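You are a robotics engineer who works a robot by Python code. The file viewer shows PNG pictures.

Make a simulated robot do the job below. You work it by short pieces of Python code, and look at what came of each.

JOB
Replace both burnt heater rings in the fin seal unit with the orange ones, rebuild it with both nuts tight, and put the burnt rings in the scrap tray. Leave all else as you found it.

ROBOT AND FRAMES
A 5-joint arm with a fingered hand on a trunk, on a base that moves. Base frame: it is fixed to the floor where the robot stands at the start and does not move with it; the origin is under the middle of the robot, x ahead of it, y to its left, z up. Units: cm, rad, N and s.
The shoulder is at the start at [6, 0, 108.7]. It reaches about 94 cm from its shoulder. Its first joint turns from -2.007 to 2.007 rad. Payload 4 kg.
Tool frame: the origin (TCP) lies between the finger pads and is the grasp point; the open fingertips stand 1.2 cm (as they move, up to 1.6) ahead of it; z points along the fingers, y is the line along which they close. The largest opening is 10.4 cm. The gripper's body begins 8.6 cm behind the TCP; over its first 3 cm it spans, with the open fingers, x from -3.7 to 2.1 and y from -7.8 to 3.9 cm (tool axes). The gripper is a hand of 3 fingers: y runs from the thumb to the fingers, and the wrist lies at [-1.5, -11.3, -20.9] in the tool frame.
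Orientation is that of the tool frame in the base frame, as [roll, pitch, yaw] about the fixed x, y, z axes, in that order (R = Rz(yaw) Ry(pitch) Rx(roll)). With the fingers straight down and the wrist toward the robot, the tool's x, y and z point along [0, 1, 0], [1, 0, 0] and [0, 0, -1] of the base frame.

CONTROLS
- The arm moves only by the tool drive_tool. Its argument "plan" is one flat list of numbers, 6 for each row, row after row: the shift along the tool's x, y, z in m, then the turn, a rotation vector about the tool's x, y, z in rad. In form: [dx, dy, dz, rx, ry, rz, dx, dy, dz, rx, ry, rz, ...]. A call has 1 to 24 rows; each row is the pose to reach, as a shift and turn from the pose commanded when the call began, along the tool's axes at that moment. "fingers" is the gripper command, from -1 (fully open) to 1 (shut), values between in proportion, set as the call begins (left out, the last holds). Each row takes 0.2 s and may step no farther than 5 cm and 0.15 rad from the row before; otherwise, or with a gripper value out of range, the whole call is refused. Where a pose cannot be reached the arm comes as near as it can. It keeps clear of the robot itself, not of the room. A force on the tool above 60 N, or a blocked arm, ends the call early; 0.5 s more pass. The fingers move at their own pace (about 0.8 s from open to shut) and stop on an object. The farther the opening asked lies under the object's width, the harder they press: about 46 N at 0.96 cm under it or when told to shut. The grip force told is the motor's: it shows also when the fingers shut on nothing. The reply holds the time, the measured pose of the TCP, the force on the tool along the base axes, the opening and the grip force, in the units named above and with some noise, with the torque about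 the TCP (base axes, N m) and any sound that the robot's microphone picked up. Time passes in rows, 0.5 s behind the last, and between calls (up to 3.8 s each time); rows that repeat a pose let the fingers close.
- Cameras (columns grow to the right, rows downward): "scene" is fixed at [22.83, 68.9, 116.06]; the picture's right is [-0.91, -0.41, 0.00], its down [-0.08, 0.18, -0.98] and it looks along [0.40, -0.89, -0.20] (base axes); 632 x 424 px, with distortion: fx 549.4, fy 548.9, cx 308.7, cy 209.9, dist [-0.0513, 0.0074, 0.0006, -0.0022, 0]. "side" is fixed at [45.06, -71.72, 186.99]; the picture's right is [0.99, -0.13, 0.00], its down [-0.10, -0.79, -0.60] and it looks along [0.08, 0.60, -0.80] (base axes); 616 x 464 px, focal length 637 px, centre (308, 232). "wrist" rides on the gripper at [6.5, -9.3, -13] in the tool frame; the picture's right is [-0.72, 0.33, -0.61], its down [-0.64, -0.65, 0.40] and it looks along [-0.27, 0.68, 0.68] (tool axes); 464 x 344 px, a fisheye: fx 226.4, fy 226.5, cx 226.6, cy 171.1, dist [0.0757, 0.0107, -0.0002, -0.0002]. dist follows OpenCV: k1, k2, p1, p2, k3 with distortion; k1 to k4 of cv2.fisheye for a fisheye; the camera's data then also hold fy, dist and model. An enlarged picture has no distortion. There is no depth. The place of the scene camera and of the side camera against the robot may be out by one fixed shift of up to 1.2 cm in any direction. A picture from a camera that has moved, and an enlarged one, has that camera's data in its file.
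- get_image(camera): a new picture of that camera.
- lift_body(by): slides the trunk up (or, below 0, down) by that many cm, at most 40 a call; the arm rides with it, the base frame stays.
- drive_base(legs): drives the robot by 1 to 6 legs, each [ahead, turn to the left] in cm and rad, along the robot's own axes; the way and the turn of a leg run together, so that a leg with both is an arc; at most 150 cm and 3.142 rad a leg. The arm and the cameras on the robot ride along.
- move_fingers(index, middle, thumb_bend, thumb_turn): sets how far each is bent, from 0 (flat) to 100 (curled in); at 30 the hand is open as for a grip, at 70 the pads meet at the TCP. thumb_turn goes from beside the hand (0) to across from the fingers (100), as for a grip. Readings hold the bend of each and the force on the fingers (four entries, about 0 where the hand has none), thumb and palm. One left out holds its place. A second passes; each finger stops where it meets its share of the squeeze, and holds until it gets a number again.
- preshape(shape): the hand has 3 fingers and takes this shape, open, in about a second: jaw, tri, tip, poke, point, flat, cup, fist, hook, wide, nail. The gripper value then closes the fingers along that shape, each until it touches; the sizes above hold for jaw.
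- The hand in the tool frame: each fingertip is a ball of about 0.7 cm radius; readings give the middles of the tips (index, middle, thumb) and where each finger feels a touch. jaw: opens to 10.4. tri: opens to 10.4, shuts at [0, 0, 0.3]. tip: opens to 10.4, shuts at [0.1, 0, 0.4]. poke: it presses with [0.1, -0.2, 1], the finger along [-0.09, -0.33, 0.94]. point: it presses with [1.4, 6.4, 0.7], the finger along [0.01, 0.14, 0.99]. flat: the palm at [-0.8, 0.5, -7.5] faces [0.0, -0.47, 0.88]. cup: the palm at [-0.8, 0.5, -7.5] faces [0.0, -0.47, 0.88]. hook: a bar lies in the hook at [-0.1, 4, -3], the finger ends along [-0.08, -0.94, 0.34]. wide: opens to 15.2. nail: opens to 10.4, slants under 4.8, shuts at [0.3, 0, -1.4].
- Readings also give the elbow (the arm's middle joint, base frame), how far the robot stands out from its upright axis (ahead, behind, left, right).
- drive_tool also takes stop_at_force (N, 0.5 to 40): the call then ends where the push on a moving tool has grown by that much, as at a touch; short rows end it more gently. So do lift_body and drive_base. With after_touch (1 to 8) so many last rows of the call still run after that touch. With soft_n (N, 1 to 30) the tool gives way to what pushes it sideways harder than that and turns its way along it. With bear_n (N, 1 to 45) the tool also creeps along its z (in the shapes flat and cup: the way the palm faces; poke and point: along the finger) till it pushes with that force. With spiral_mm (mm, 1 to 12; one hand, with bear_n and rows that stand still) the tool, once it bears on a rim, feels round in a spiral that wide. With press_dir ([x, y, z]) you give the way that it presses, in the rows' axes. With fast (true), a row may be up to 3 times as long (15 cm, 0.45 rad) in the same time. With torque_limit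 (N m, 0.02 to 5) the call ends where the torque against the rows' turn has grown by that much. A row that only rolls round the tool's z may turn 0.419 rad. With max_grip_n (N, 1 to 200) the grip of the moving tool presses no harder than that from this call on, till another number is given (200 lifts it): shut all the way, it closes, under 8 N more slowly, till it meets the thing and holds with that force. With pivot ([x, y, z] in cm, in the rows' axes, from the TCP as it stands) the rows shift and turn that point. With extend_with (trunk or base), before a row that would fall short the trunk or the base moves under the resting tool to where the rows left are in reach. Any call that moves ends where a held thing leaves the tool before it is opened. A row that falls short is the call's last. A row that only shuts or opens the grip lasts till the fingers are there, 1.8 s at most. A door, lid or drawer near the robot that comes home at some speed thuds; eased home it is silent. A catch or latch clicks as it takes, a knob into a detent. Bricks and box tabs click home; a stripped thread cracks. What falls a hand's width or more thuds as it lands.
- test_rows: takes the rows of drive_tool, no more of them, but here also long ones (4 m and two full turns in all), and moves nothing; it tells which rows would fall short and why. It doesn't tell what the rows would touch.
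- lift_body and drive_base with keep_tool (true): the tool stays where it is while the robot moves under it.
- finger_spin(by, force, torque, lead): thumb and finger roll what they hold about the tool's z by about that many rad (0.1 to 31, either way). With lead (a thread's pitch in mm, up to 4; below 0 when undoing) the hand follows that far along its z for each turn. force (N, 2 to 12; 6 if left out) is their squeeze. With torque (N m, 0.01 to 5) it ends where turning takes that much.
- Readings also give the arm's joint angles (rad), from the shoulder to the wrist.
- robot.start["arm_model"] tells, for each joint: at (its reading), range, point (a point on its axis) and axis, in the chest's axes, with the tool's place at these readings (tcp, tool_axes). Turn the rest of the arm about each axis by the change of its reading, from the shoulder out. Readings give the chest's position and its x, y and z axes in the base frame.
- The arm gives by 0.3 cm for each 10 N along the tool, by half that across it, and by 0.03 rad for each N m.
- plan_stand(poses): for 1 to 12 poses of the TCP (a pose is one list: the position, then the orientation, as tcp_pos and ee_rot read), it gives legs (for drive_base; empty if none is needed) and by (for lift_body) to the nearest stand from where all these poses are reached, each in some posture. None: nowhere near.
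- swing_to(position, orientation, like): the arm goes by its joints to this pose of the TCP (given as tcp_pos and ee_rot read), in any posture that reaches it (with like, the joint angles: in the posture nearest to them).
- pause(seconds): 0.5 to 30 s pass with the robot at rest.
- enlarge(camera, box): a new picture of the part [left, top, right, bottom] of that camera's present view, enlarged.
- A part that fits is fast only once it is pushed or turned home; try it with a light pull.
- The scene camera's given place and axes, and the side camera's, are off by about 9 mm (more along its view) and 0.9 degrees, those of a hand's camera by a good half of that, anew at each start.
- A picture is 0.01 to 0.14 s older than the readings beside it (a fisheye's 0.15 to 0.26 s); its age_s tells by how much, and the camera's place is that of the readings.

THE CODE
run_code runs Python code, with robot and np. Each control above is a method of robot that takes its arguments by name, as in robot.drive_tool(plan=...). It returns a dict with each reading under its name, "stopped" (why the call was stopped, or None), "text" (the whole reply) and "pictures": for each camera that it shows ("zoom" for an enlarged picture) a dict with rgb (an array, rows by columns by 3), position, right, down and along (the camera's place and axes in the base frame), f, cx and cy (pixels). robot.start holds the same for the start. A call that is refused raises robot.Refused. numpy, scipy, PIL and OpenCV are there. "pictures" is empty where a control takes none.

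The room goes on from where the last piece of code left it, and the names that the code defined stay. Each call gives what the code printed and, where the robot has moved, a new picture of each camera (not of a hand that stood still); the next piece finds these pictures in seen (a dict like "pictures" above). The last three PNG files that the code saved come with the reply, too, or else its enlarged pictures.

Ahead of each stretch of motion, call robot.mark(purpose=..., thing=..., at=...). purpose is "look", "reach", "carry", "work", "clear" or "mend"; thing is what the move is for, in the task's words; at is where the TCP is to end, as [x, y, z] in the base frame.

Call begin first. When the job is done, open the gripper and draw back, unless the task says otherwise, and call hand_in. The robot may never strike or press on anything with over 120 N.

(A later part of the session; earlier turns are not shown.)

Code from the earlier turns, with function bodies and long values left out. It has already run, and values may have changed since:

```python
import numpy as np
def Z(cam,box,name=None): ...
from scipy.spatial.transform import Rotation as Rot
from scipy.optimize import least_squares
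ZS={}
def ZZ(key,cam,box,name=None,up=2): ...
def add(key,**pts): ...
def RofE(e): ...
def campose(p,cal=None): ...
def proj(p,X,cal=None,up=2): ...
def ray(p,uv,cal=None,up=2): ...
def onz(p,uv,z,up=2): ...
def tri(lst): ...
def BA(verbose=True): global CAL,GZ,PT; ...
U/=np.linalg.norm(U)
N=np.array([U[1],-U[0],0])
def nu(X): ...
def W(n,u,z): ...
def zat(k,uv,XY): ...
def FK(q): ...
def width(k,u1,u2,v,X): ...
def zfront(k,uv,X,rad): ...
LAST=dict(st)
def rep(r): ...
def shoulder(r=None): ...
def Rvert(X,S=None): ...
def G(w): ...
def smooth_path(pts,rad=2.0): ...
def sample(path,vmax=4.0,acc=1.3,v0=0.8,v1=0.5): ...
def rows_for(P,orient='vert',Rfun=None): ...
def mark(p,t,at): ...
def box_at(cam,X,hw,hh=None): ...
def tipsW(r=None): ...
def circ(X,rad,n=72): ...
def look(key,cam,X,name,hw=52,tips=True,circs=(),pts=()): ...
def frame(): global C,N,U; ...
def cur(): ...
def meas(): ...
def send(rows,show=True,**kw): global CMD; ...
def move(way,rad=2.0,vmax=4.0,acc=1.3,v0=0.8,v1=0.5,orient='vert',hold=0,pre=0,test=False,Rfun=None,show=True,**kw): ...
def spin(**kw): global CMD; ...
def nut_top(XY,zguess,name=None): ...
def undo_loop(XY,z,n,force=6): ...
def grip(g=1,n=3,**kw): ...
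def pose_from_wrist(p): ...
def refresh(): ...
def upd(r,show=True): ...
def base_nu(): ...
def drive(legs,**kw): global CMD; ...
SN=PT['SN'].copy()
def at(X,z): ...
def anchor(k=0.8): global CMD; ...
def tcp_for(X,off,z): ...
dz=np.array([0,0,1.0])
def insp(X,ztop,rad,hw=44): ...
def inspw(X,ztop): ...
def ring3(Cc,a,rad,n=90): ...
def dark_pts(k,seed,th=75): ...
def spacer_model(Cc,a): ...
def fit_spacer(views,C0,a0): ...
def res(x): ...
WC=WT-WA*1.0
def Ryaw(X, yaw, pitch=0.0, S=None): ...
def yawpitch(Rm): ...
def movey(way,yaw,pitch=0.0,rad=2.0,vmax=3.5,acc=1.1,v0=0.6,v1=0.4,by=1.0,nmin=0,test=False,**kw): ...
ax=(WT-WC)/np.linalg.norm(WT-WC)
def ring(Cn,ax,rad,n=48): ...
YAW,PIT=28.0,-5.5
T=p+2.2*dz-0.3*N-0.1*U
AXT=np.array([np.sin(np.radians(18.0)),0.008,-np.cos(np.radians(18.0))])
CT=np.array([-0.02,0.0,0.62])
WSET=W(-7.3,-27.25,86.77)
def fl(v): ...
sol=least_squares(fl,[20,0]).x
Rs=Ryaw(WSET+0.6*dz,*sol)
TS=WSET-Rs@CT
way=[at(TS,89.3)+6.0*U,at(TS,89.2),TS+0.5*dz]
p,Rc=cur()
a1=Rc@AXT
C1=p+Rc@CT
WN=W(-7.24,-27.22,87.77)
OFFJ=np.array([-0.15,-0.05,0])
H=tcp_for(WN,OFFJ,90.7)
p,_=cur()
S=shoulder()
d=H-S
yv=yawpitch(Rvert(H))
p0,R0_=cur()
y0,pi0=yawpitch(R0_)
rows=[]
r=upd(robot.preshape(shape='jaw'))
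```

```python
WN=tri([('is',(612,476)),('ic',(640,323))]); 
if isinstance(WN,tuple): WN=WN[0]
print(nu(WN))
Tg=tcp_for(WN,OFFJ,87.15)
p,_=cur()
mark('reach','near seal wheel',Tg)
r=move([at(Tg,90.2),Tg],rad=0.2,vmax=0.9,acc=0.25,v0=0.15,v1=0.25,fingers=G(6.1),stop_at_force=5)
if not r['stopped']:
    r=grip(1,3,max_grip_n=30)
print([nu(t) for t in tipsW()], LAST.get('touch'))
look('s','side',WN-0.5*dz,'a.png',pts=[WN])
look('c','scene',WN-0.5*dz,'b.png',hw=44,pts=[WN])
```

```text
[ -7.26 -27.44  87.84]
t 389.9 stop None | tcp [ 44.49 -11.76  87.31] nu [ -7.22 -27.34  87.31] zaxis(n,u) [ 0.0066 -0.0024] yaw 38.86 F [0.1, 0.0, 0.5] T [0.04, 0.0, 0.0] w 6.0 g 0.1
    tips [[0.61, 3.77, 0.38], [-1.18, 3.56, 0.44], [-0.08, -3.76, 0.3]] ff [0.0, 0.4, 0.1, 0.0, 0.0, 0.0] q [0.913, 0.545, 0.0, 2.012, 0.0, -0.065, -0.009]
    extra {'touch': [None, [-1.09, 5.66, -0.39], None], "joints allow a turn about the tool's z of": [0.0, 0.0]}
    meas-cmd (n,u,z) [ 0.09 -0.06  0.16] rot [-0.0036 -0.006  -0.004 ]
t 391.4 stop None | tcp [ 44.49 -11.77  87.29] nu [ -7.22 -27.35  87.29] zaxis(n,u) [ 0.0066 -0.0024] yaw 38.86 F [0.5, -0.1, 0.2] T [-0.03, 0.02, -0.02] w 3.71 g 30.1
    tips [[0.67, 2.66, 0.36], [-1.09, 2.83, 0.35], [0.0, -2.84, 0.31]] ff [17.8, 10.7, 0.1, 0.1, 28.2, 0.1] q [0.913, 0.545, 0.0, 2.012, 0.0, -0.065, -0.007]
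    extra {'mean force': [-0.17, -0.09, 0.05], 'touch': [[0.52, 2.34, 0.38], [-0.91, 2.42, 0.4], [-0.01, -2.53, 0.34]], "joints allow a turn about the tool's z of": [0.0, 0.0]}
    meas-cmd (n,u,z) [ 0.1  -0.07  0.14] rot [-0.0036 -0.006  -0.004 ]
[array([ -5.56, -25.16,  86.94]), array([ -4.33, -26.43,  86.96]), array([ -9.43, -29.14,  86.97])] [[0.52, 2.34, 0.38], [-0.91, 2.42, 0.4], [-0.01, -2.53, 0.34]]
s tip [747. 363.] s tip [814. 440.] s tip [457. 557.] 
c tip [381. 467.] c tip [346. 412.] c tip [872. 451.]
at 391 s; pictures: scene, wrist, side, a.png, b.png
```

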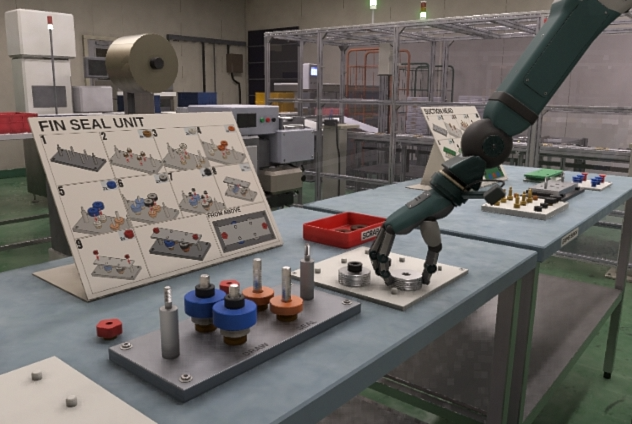

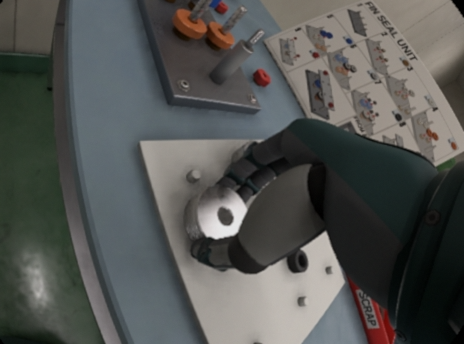

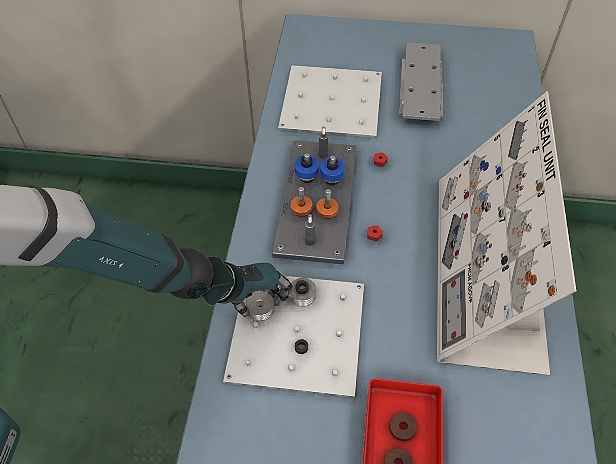

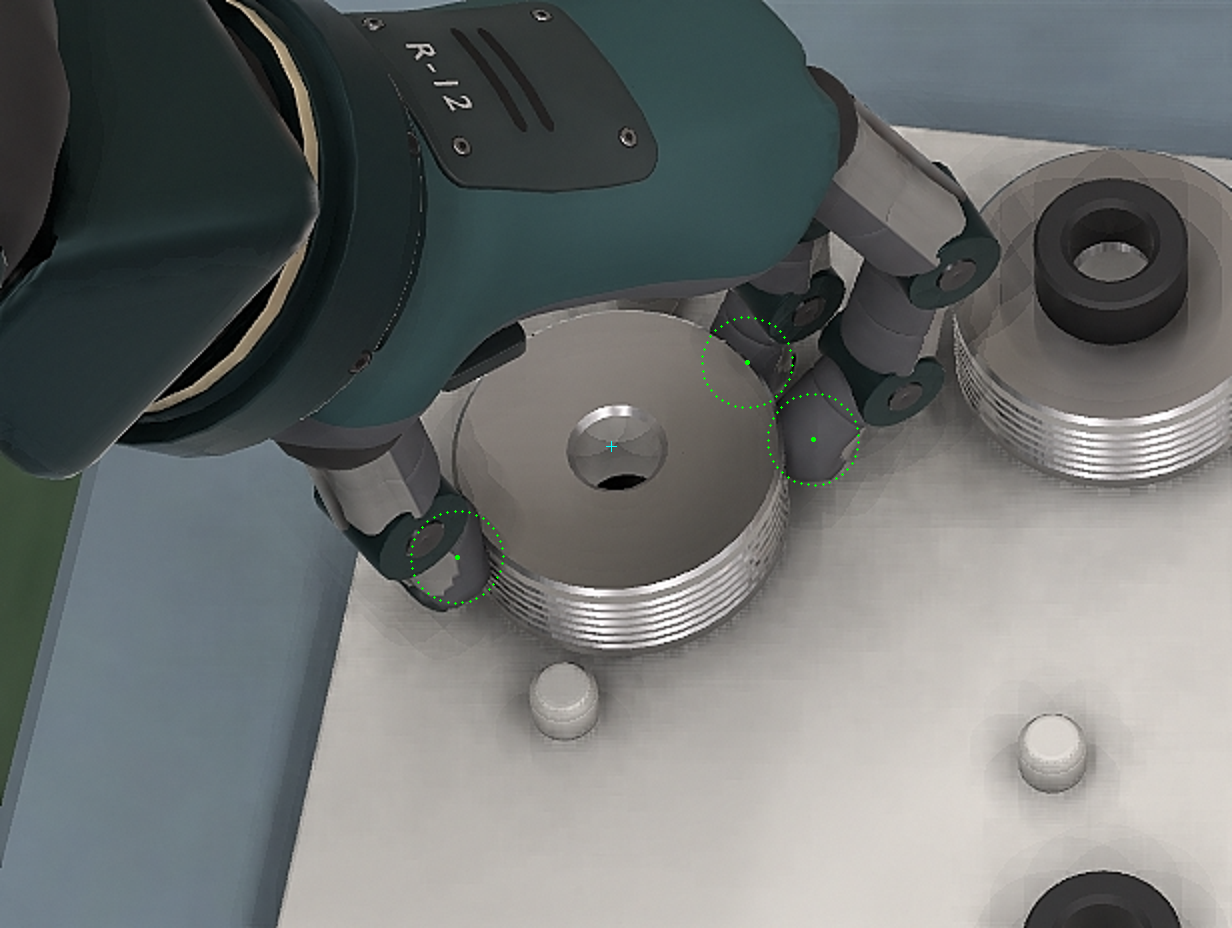

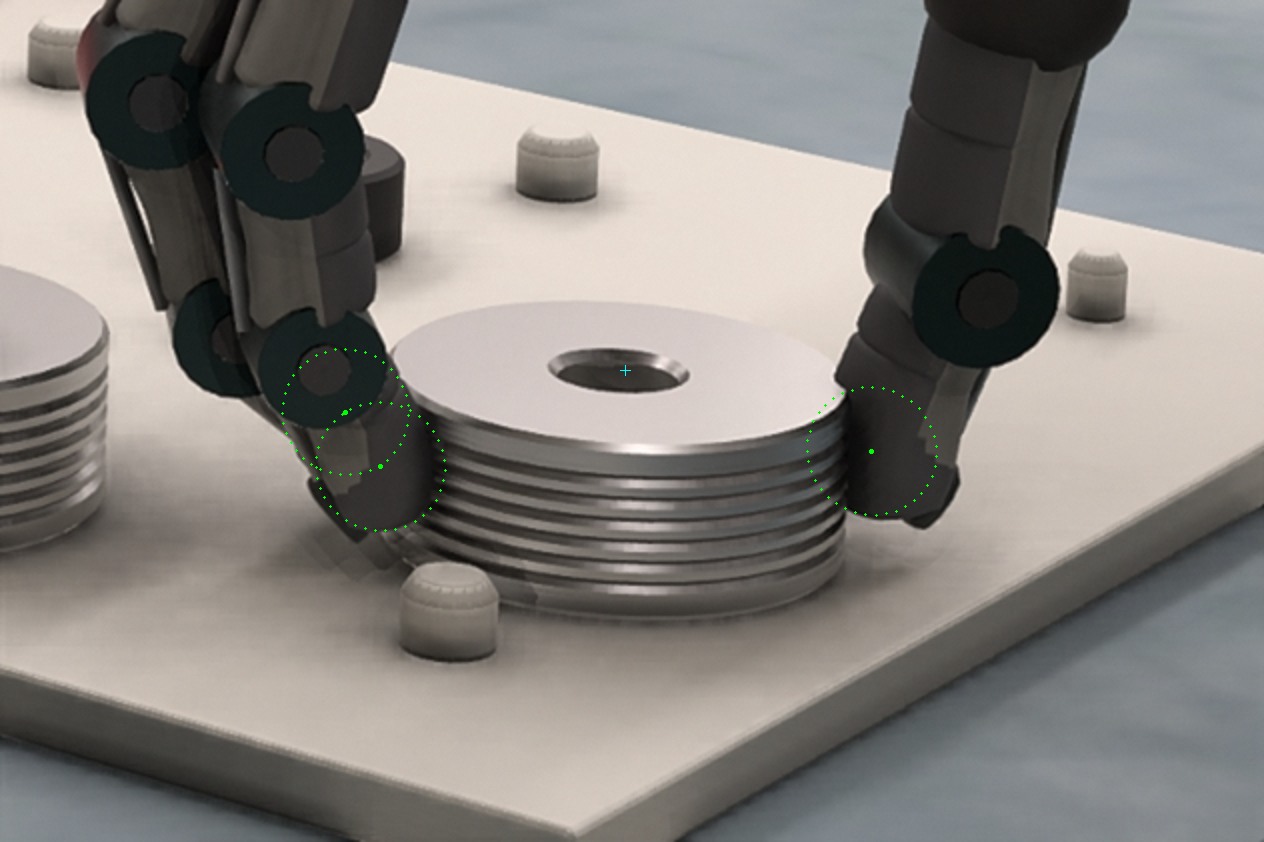

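```python
p,Rc=cur()
WNg=onz(ZS['s'],(618,447),87.8); print(nu(WNg))
OFFW=Rc.T@(WNg-p); print(OFFW)
H=tcp_for(SN,OFFW,95.6)
mark('carry','near seal wheel',H)
r=move([p+1.5*dz],vmax=0.6,acc=0.1,v0=0.15,v1=0.6,orient='vert',show=False) if False else None
way=[p+2.5*dz,W(-6.8,-19.5,96.6),at(H,96.7)-1.2*U-0.3*N,H]
r=move(way,rad=2.5,vmax=2.6,acc=0.35,v0=0.15,v1=0.25)
p,Rc=cur(); Xt=p+Rc@OFFW; print(nu(Xt))
inspw(at(SN,0),Xt[2])
```

```text
[ -7.17 -27.41  87.8 ]
[-0.18159914  0.03945032 -0.65      ]
t 395.5 stop None | tcp [54.69  9.28 95.62] nu [-2.89 -4.37 95.62] zaxis(n,u) [0.0038 0.0015] yaw 50.32 F [0.3, 0.7, -2.4] T [0.03, 0.03, -0.01] w 3.66 g 30.6
    tips [[0.67, 2.66, 0.36], [-1.09, 2.83, 0.35], [0.0, -2.84, 0.31]] ff [17.6, 10.4, 0.0, 0.1, 27.7, 0.1] q [0.707, 0.901, 0.0, 1.068, 0.0, 0.524, -0.002]
    extra {'touch': [[0.49, 2.26, 0.44], [-0.99, 2.42, 0.37], [-0.05, -2.5, 0.26]], "joints allow a turn about the tool's z of": [0.0, 0.0]}
    meas-cmd (n,u,z) [-0.06 -0.    0.02] rot [-0.0036 -0.002   0.0005]
[-2.66 -4.45 96.25]
at 395 s; pictures: scene, wrist, side, a.png, b.png
```

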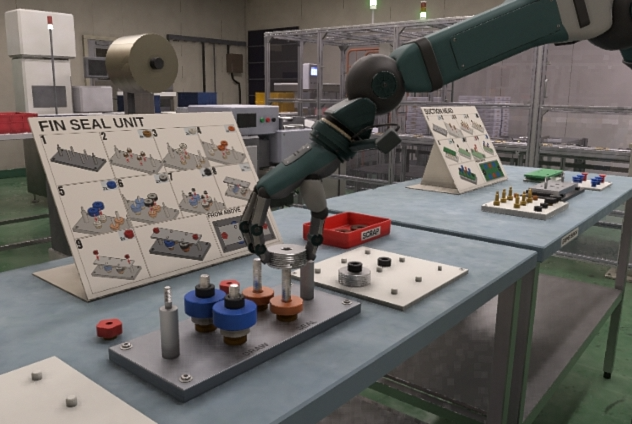

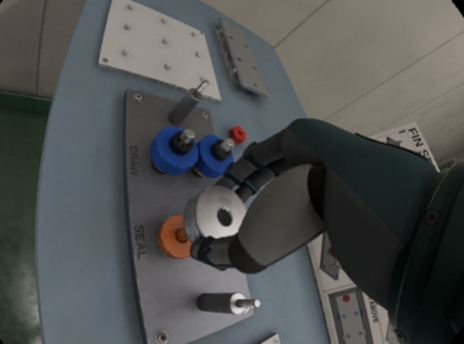

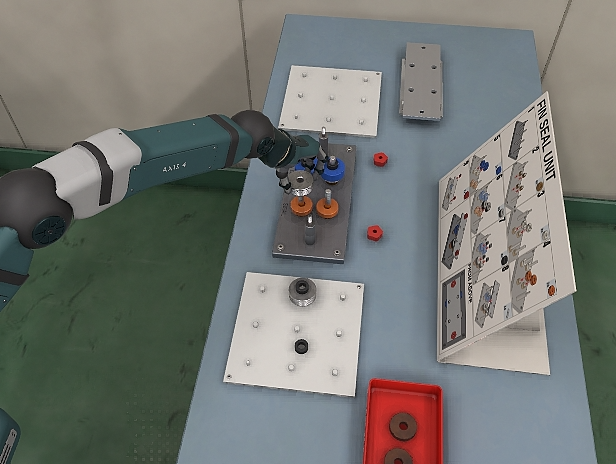

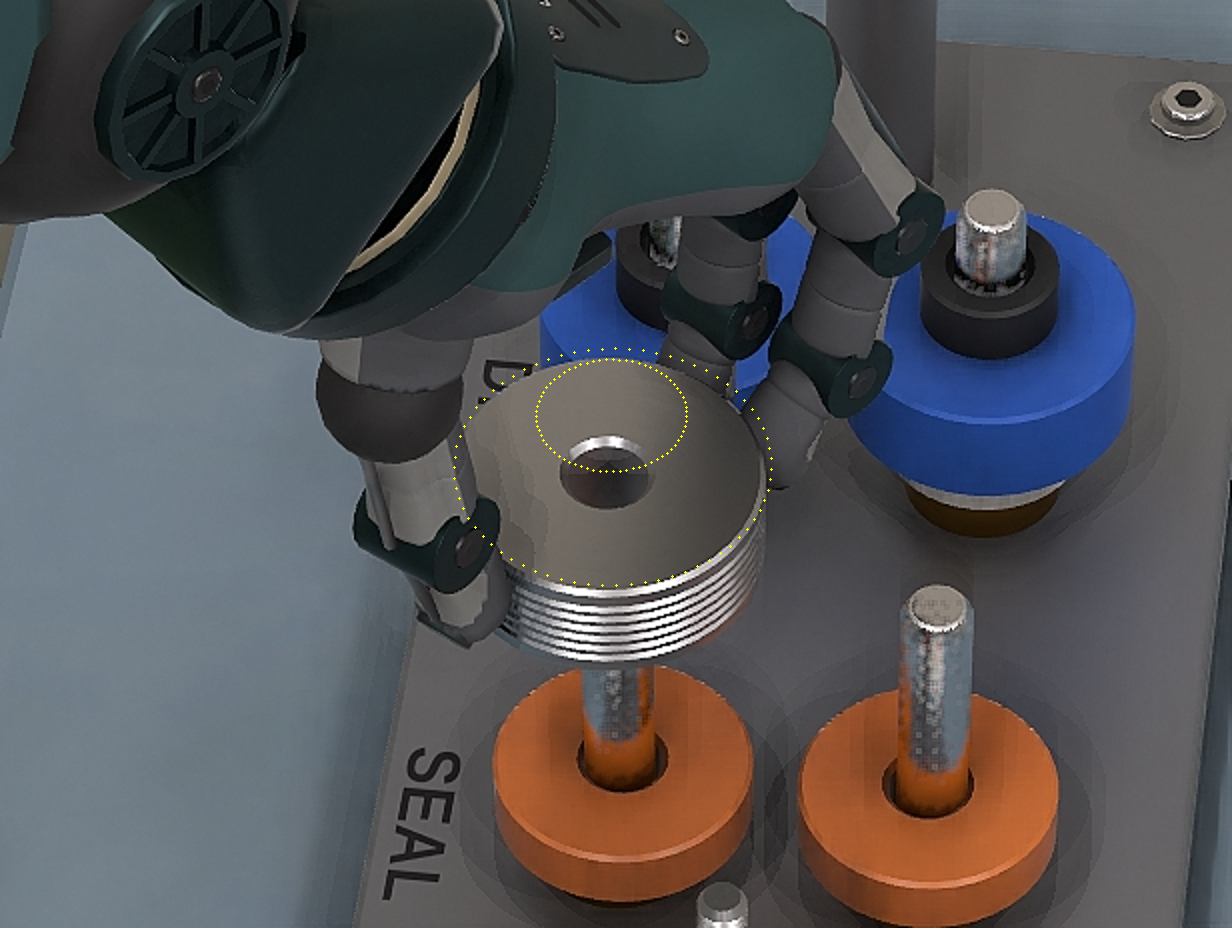

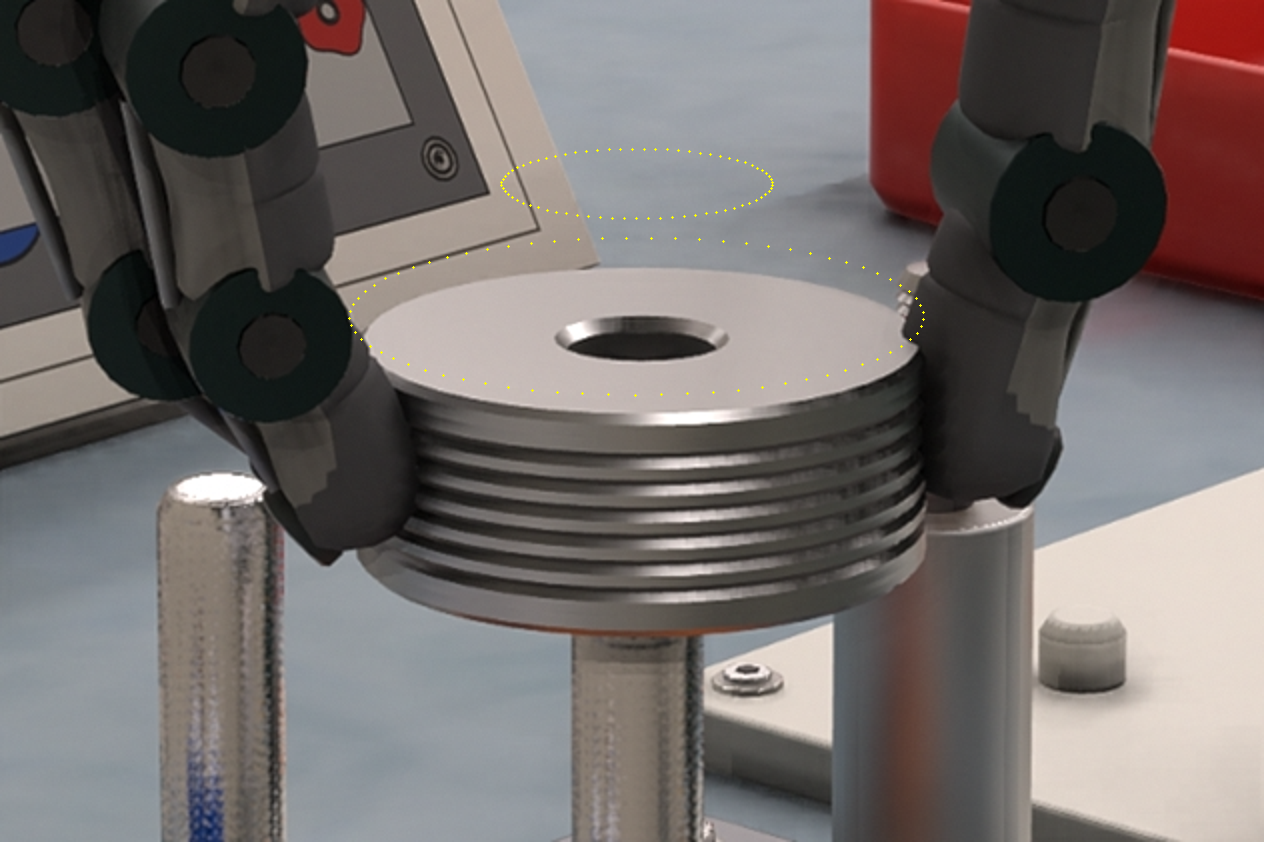

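```python
Xt=tri([('is',(607,472)),('ic',(642,338))]); print(nu(Xt))
d=at(SN,Xt[2])-Xt; print('d',d@N,d@U)
p,_=cur(); depth=Xt[2]-90.98+0.1
mark('carry','near seal wheel',p+d-depth*dz)
r=move([p+d-0.2*dz,p+d-depth*dz],rad=0.1,vmax=0.5,acc=0.08,v0=0.2,v1=0.2,orient='keep',stop_at_force=7)
print(depth)
inspw(at(SN,0),90.98)
```

```text
Traceback (most recent call last):
  File "code82", line 1, in <module>
    Xt=tri([('is',(607,472)),('ic',(642,338))]); print(nu(Xt))
                                                       ~~^^^^
  File "code11", line 4, in nu
    def nu(X): d=np.array(X)-C; return np.array([d@N,d@U,X[2]]).round(2)
                 ~~~~~~~~^^^
ValueError: setting an array element with a sequence. The requested array has an inhomogeneous shape after 1 dimensions. The detected shape was (2,) + inhomogeneous part.
at 395 s; pictures: none, as the robot has not moved
```

```python
Xt,e=tri([('is',(607,472)),('ic',(642,338))]); print(nu(Xt),e)
d=at(SN,Xt[2])-Xt; print('d',d@N,d@U)
assert np.linalg.norm(d)<0.5
p,_=cur(); depth=Xt[2]-90.98+0.1
mark('carry','near seal wheel',p+d-depth*dz)
r=move([p+d-0.2*dz,p+d-depth*dz],rad=0.1,vmax=0.5,acc=0.08,v0=0.2,v1=0.2,orient='keep',stop_at_force=7)
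print(depth)
inspw(at(SN,0),90.98)
```

```text
[-2.76 -4.42 96.05] [array([ 0.3, -0.2]), array([0.6, 0.2])]
d 0.09915169832159618 -0.03731859376902797
t 398.4 stop None | tcp [54.82  9.25 90.62] nu [-2.75 -4.36 90.62] zaxis(n,u) [0.0038 0.0015] yaw 50.32 F [-0.6, -0.2, -0.8] T [0.0, 0.01, 0.02] w 3.61 g 29.4
    tips [[0.67, 2.66, 0.36], [-1.09, 2.83, 0.35], [0.0, -2.84, 0.31]] ff [17.7, 10.6, 0.1, 0.0, 27.7, 0.1] q [0.709, 0.967, 0.0, 1.093, 0.0, 0.431, -0.003]
    extra {'touch': [[0.44, 2.31, 0.41], [-0.94, 2.41, 0.44], [0.05, -2.52, 0.32]], "joints allow a turn about the tool's z of": [0.0, 0.0]}
    meas-cmd (n,u,z) [-0.03  0.04  0.19] rot [-0.0036 -0.002  -0.0009]
5.171380282695372
at 398 s; pictures: scene, wrist, side, a.png, b.png
```

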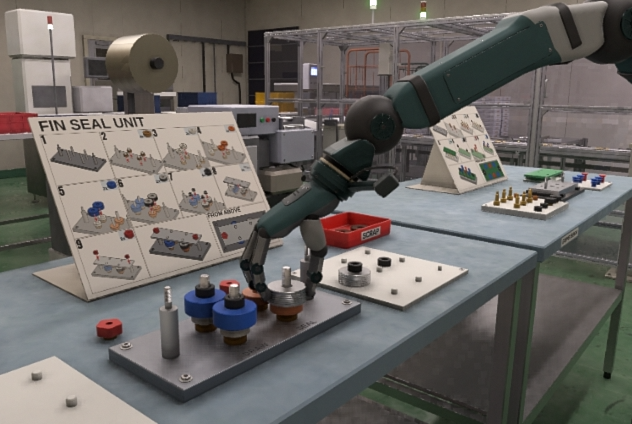

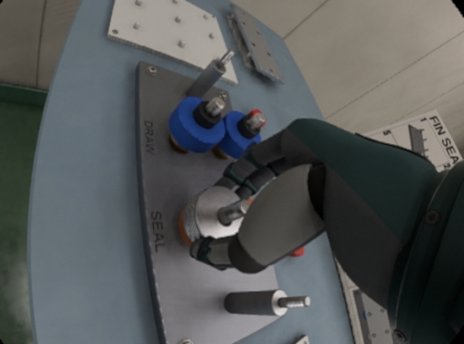

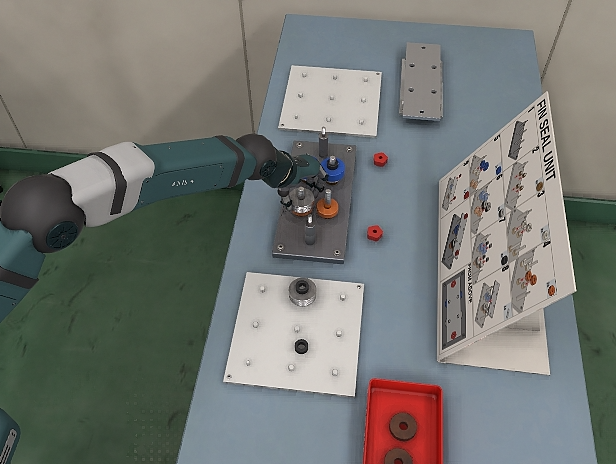

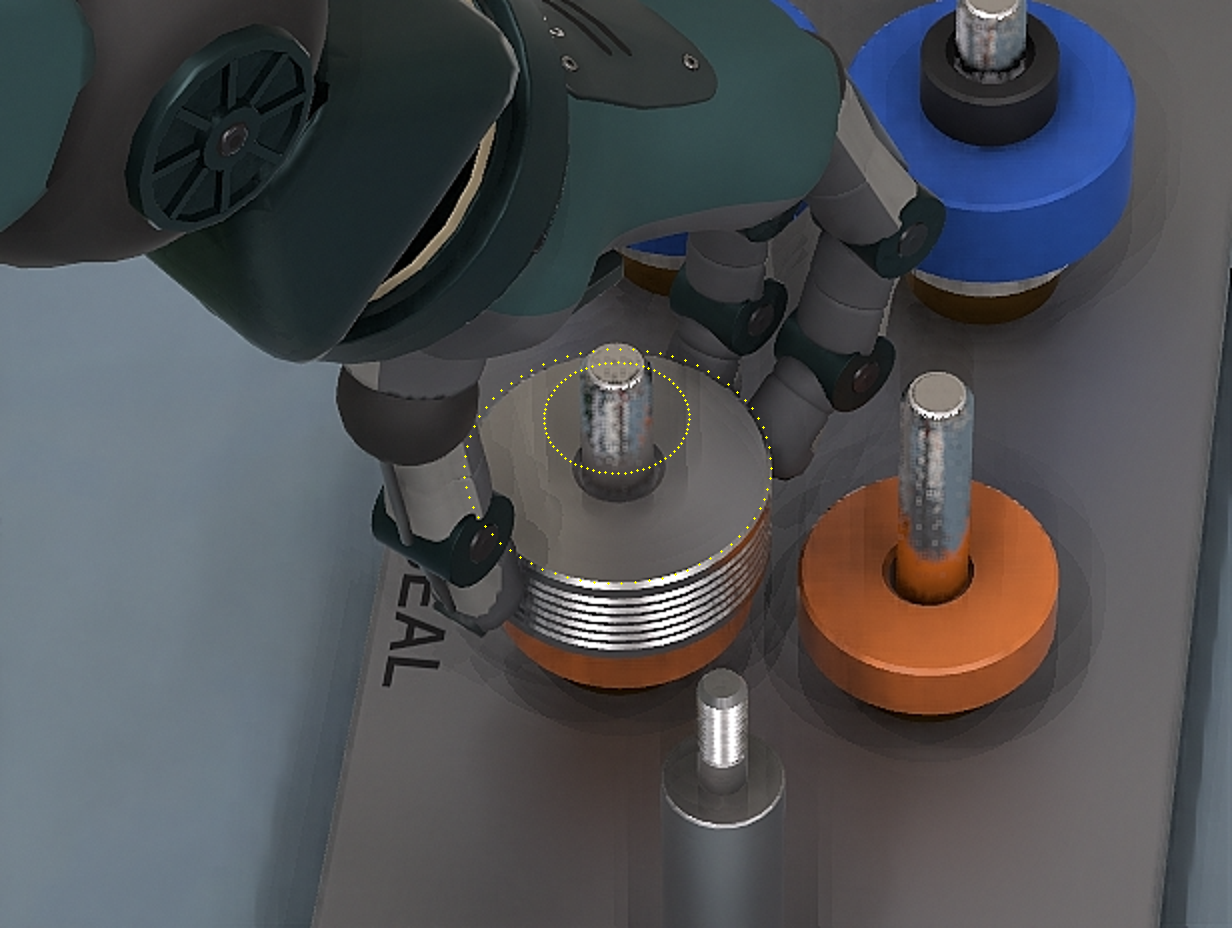

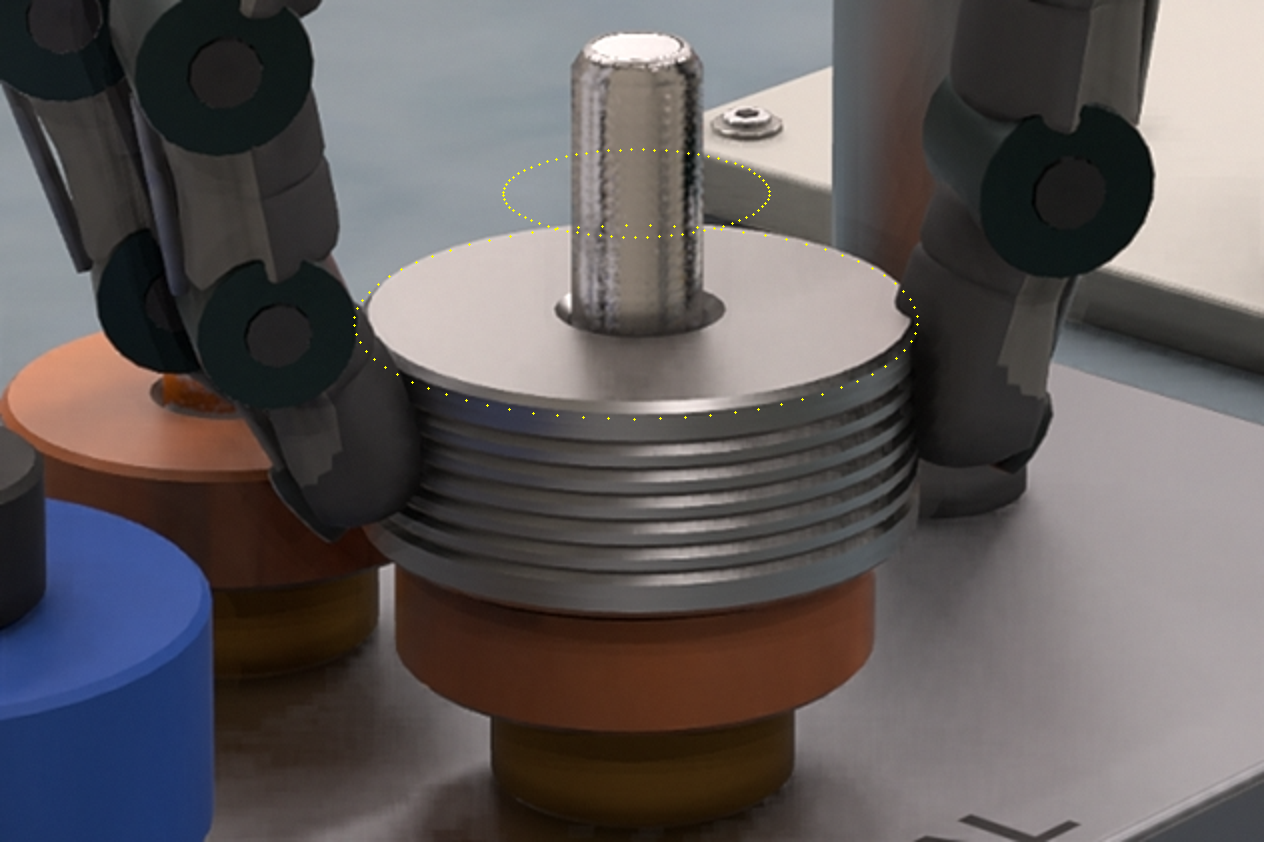

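```python
SP=W(1.26,-34.47,86.97)
insp(SP,86.97,1.2)
```

```text
at 398 s; pictures: a.png, b.png
```

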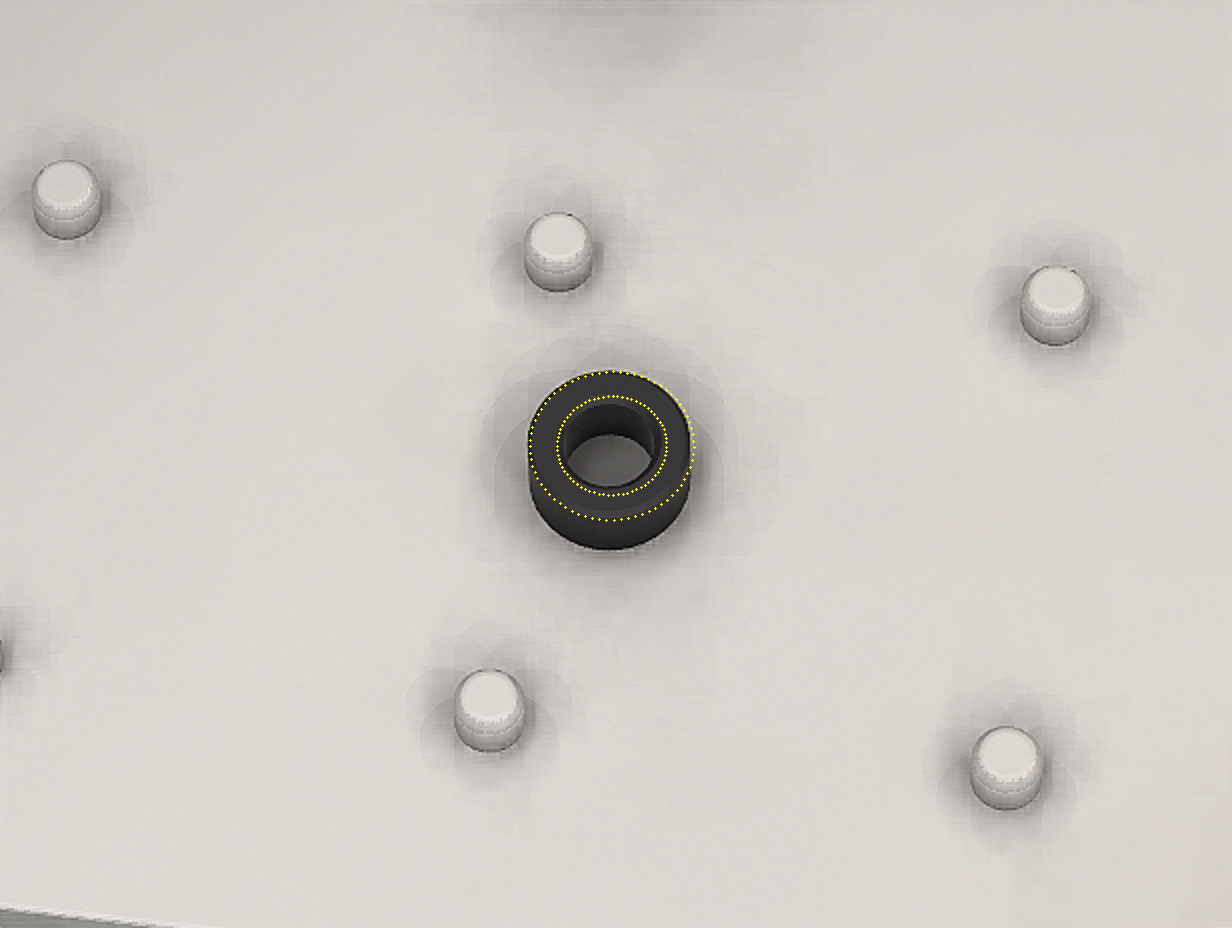

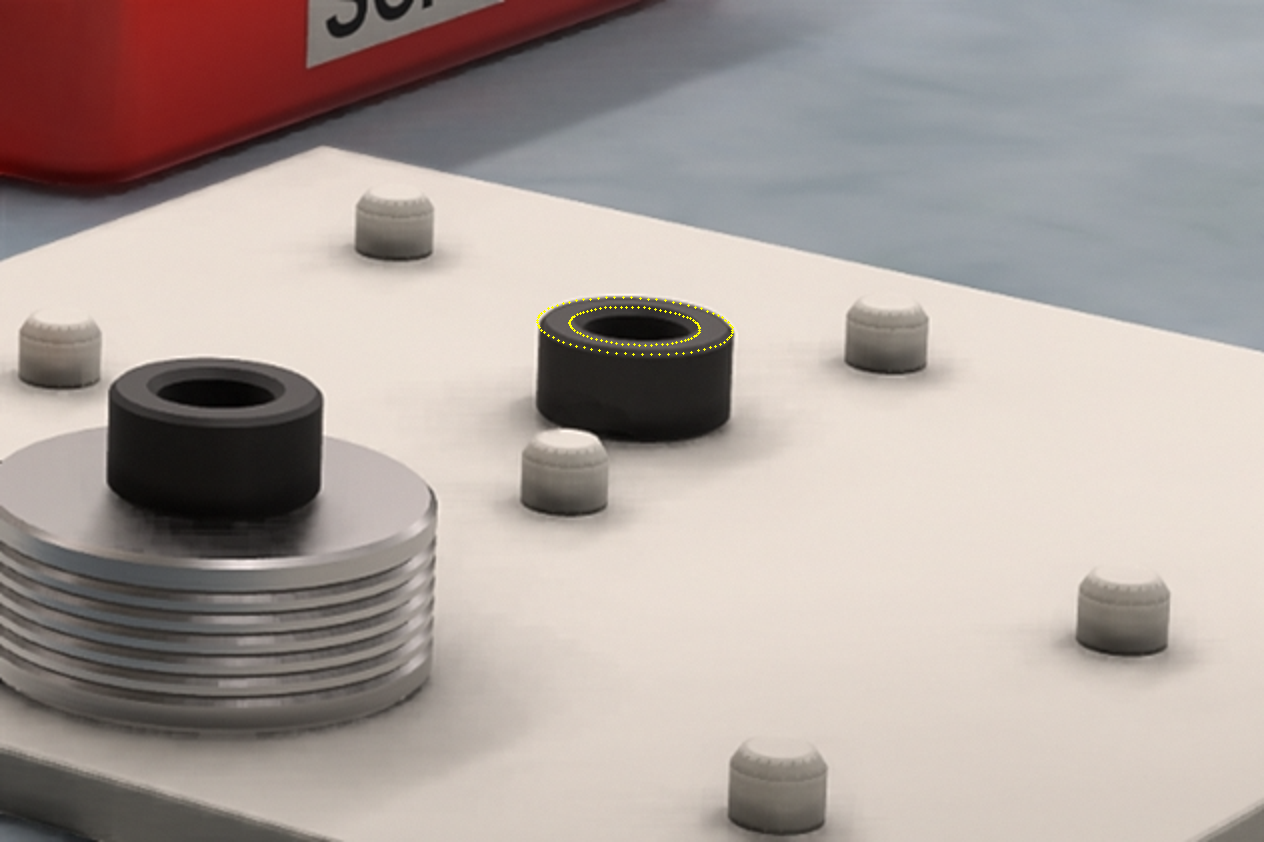

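```python
SP=W(1.24,-34.45,86.97)
OFFS=np.array([-0.18,0.04,0])
Tg=tcp_for(SP,OFFS,87.05)
p,_=cur()
mark('clear','near seal wheel',p+6*dz)
r=grip(G(5.8),2)
mark('reach','near spacer',Tg)
way=[at(p,96.8),W(-1.8,-17,97.0),at(Tg,92.0),Tg+0.9*dz]
r=move(way,rad=2.5,vmax=3.6,acc=0.9,v0=0.6,v1=0.3)
look('s','side',SP,'a.png',pts=[SP])
look('c','scene',SP,'b.png',hw=44,pts=[SP])
```

```text
t 399.6 stop None | tcp [54.83  9.25 90.61] nu [-2.74 -4.36 90.61] zaxis(n,u) [0.0038 0.0015] yaw 50.32 F [0.3, 0.4, -0.2] T [-0.01, 0.01, -0.02] w 6.07 g 0.1
    tips [[0.57, 3.68, 0.42], [-1.11, 3.64, 0.43], [-0.02, -3.88, 0.3]] ff [0.0, 0.0, 0.0, 0.1, 0.1, 0.0] q [0.709, 0.969, 0.0, 1.093, 0.0, 0.431, -0.003]
    extra {'mean force': [0.01, 0.31, -0.45], "joints allow a turn about the tool's z of": [0.0, 0.0]}
    meas-cmd (n,u,z) [-0.02  0.04  0.18] rot [-0.0036 -0.002  -0.0009]
t 403.0 stop None | tcp [ 50.61 -20.57  88.08] nu [  1.   -34.24  88.08] zaxis(n,u) [ 0.001  -0.0006] yaw 28.03 F [0.1, 0.4, -0.4] T [-0.02, 0.0, -0.01] w 6.05 g 0.0
    tips [[0.57, 3.68, 0.42], [-1.11, 3.64, 0.43], [-0.06, -3.67, 0.32]] ff [0.0, 0.0, 0.1, 0.1, 0.0, 0.0] q [1.096, 0.585, 0.0, 1.904, 0.0, 0.007, -0.002]
    extra {"joints allow a turn about the tool's z of": [0.0, 0.0]}
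    meas-cmd (n,u,z) [-0.13  0.07  0.13] rot [-0.0006 -0.001  -0.0017]
s tip [814. 313.] s tip [854. 409.] s tip [361. 509.] 
c tip [348. 366.] c tip [366. 330.] c tip [943. 385.]
at 403 s; pictures: scene, wrist, side, a.png, b.png
```

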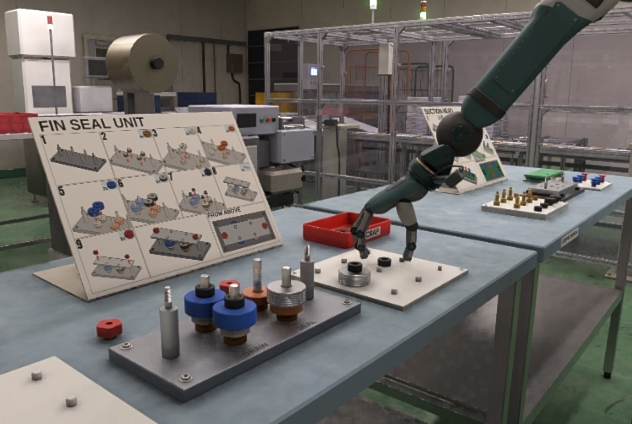

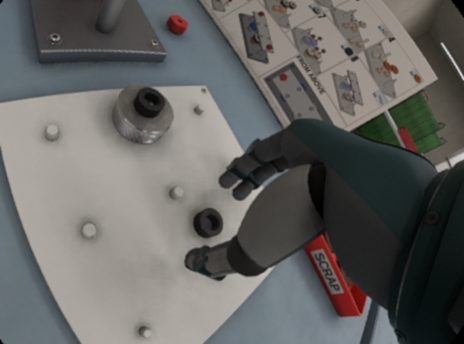

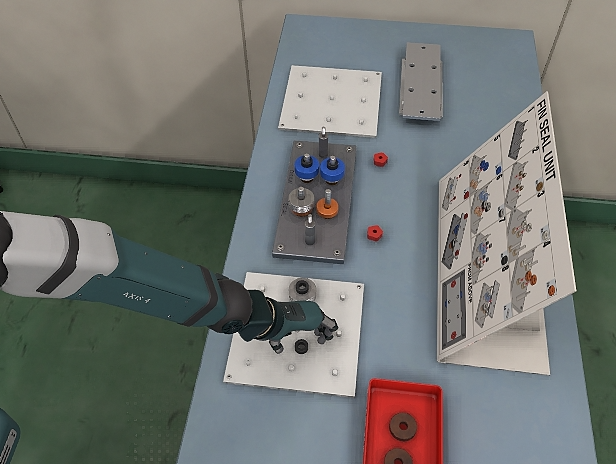

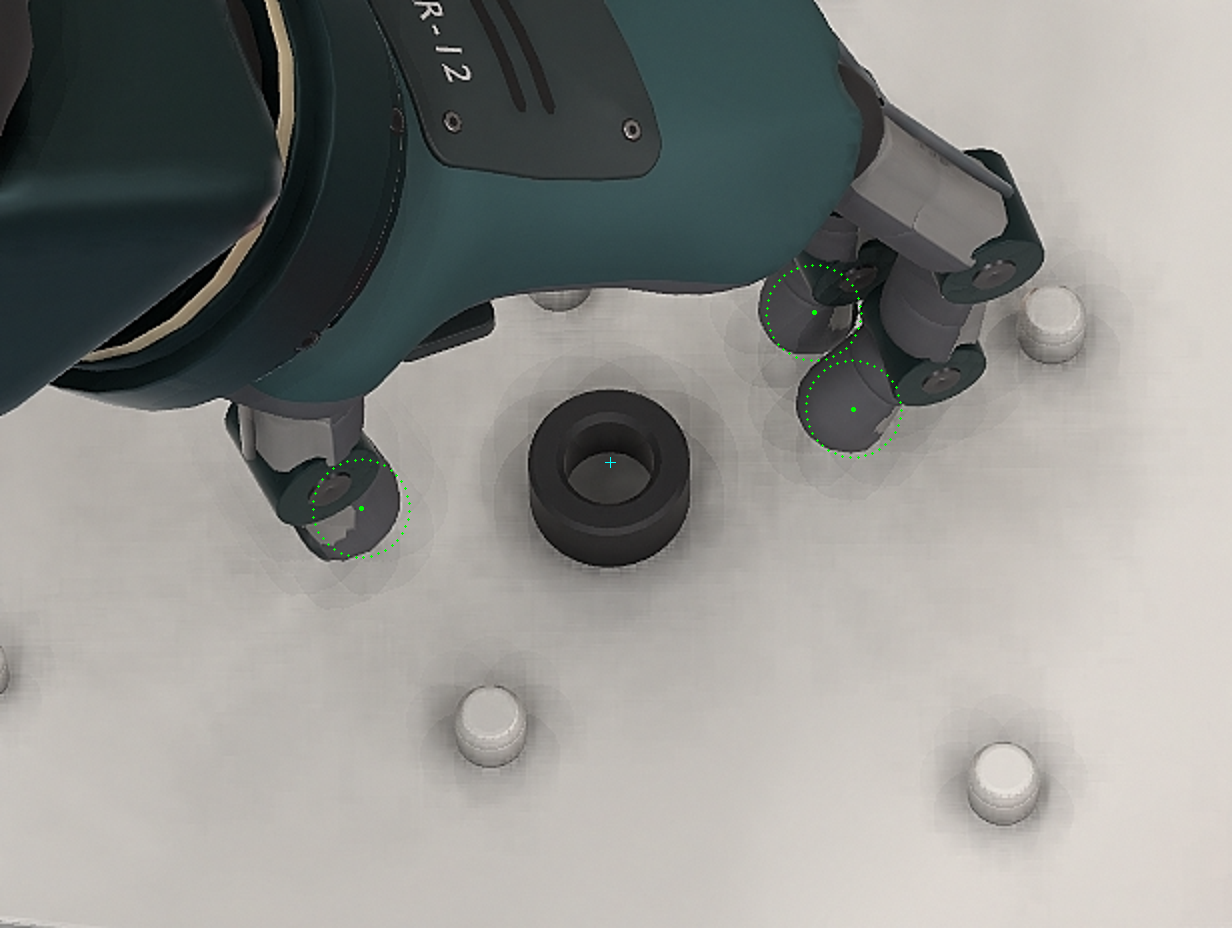

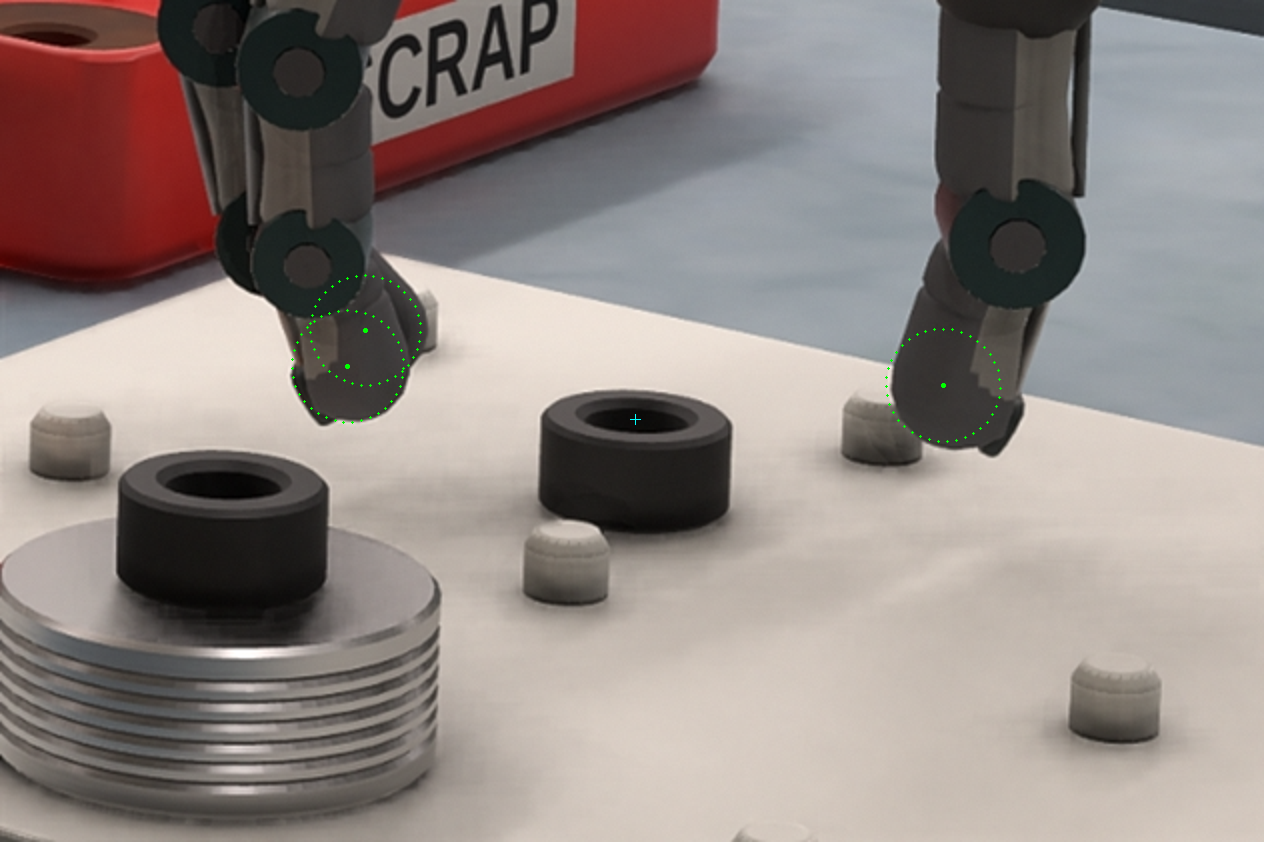

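```python
T2=at(Tg+0.2*N-0.14*U,86.94)
mark('reach','near spacer',T2)
r=move([T2],vmax=0.4,acc=0.15,v0=0.3,v1=0.15,fingers=G(3.4),stop_at_force=3)
r=grip(1,3,max_grip_n=10)
print([nu(t) for t in tipsW()], LAST.get('touch'))
look('s','side',SP,'a.png',pts=[SP])
look('c','scene',SP,'b.png',hw=44,pts=[SP])
```

```text
t 404.2 stop None | tcp [ 50.99 -20.83  87.09] nu [  1.43 -34.4   87.09] zaxis(n,u) [ 0.0018 -0.0047] yaw 27.80 F [-0.9, 0.2, -0.6] T [0.02, 0.01, 0.01] w 3.34 g 0.0
    tips [[0.55, 2.35, 0.39], [-1.12, 2.38, 0.38], [-0.06, -2.36, 0.35]] ff [0.0, 0.1, 0.1, 0.0, 0.0, 0.0] q [1.101, 0.613, 0.0, 1.895, 0.0, -0.012, -0.005]
    extra {"joints allow a turn about the tool's z of": [0.0, 0.0]}
    meas-cmd (n,u,z) [0.11 0.05 0.15] rot [ 0.0006 -0.005  -0.0013]
t 405.9 stop None | tcp [ 50.98 -20.82  87.1 ] nu [  1.42 -34.39  87.1 ] zaxis(n,u) [ 0.0014 -0.0038] yaw 28.09 F [-0.4, 0.4, -0.5] T [-0.04, -0.01, -0.01] w 1.7 g 7.3
    tips [[0.62, 1.71, 0.36], [-1.07, 1.62, 0.43], [0.11, -1.51, 0.33]] ff [4.1, 2.6, 0.0, 0.0, 6.5, 0.1] q [1.101, 0.613, 0.0, 1.895, 0.0, -0.012, -0.005]
    extra {'mean force': [-0.01, 0.06, 0.49], 'touch': [[0.39, 1.36, 0.38], [-0.89, 1.07, 0.38], [0.05, -0.89, 0.26]], "joints allow a turn about the tool's z of": [0.0, 0.0]}
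    meas-cmd (n,u,z) [0.1  0.06 0.16] rot [ 0.0006 -0.004  -0.0063]
[array([  2.63, -33.04,  86.74]), array([  3.35, -34.57,  86.67]), array([  0.03, -35.  ,  86.77])] [[0.39, 1.36, 0.38], [-0.89, 1.07, 0.38], [0.05, -0.89, 0.26]]
s tip [716. 394.] s tip [752. 494.] s tip [525. 493.] 
c tip [480. 440.] c tip [499. 407.] c tip [741. 444.]
at 406 s; pictures: scene, wrist, side, a.png, b.png
```

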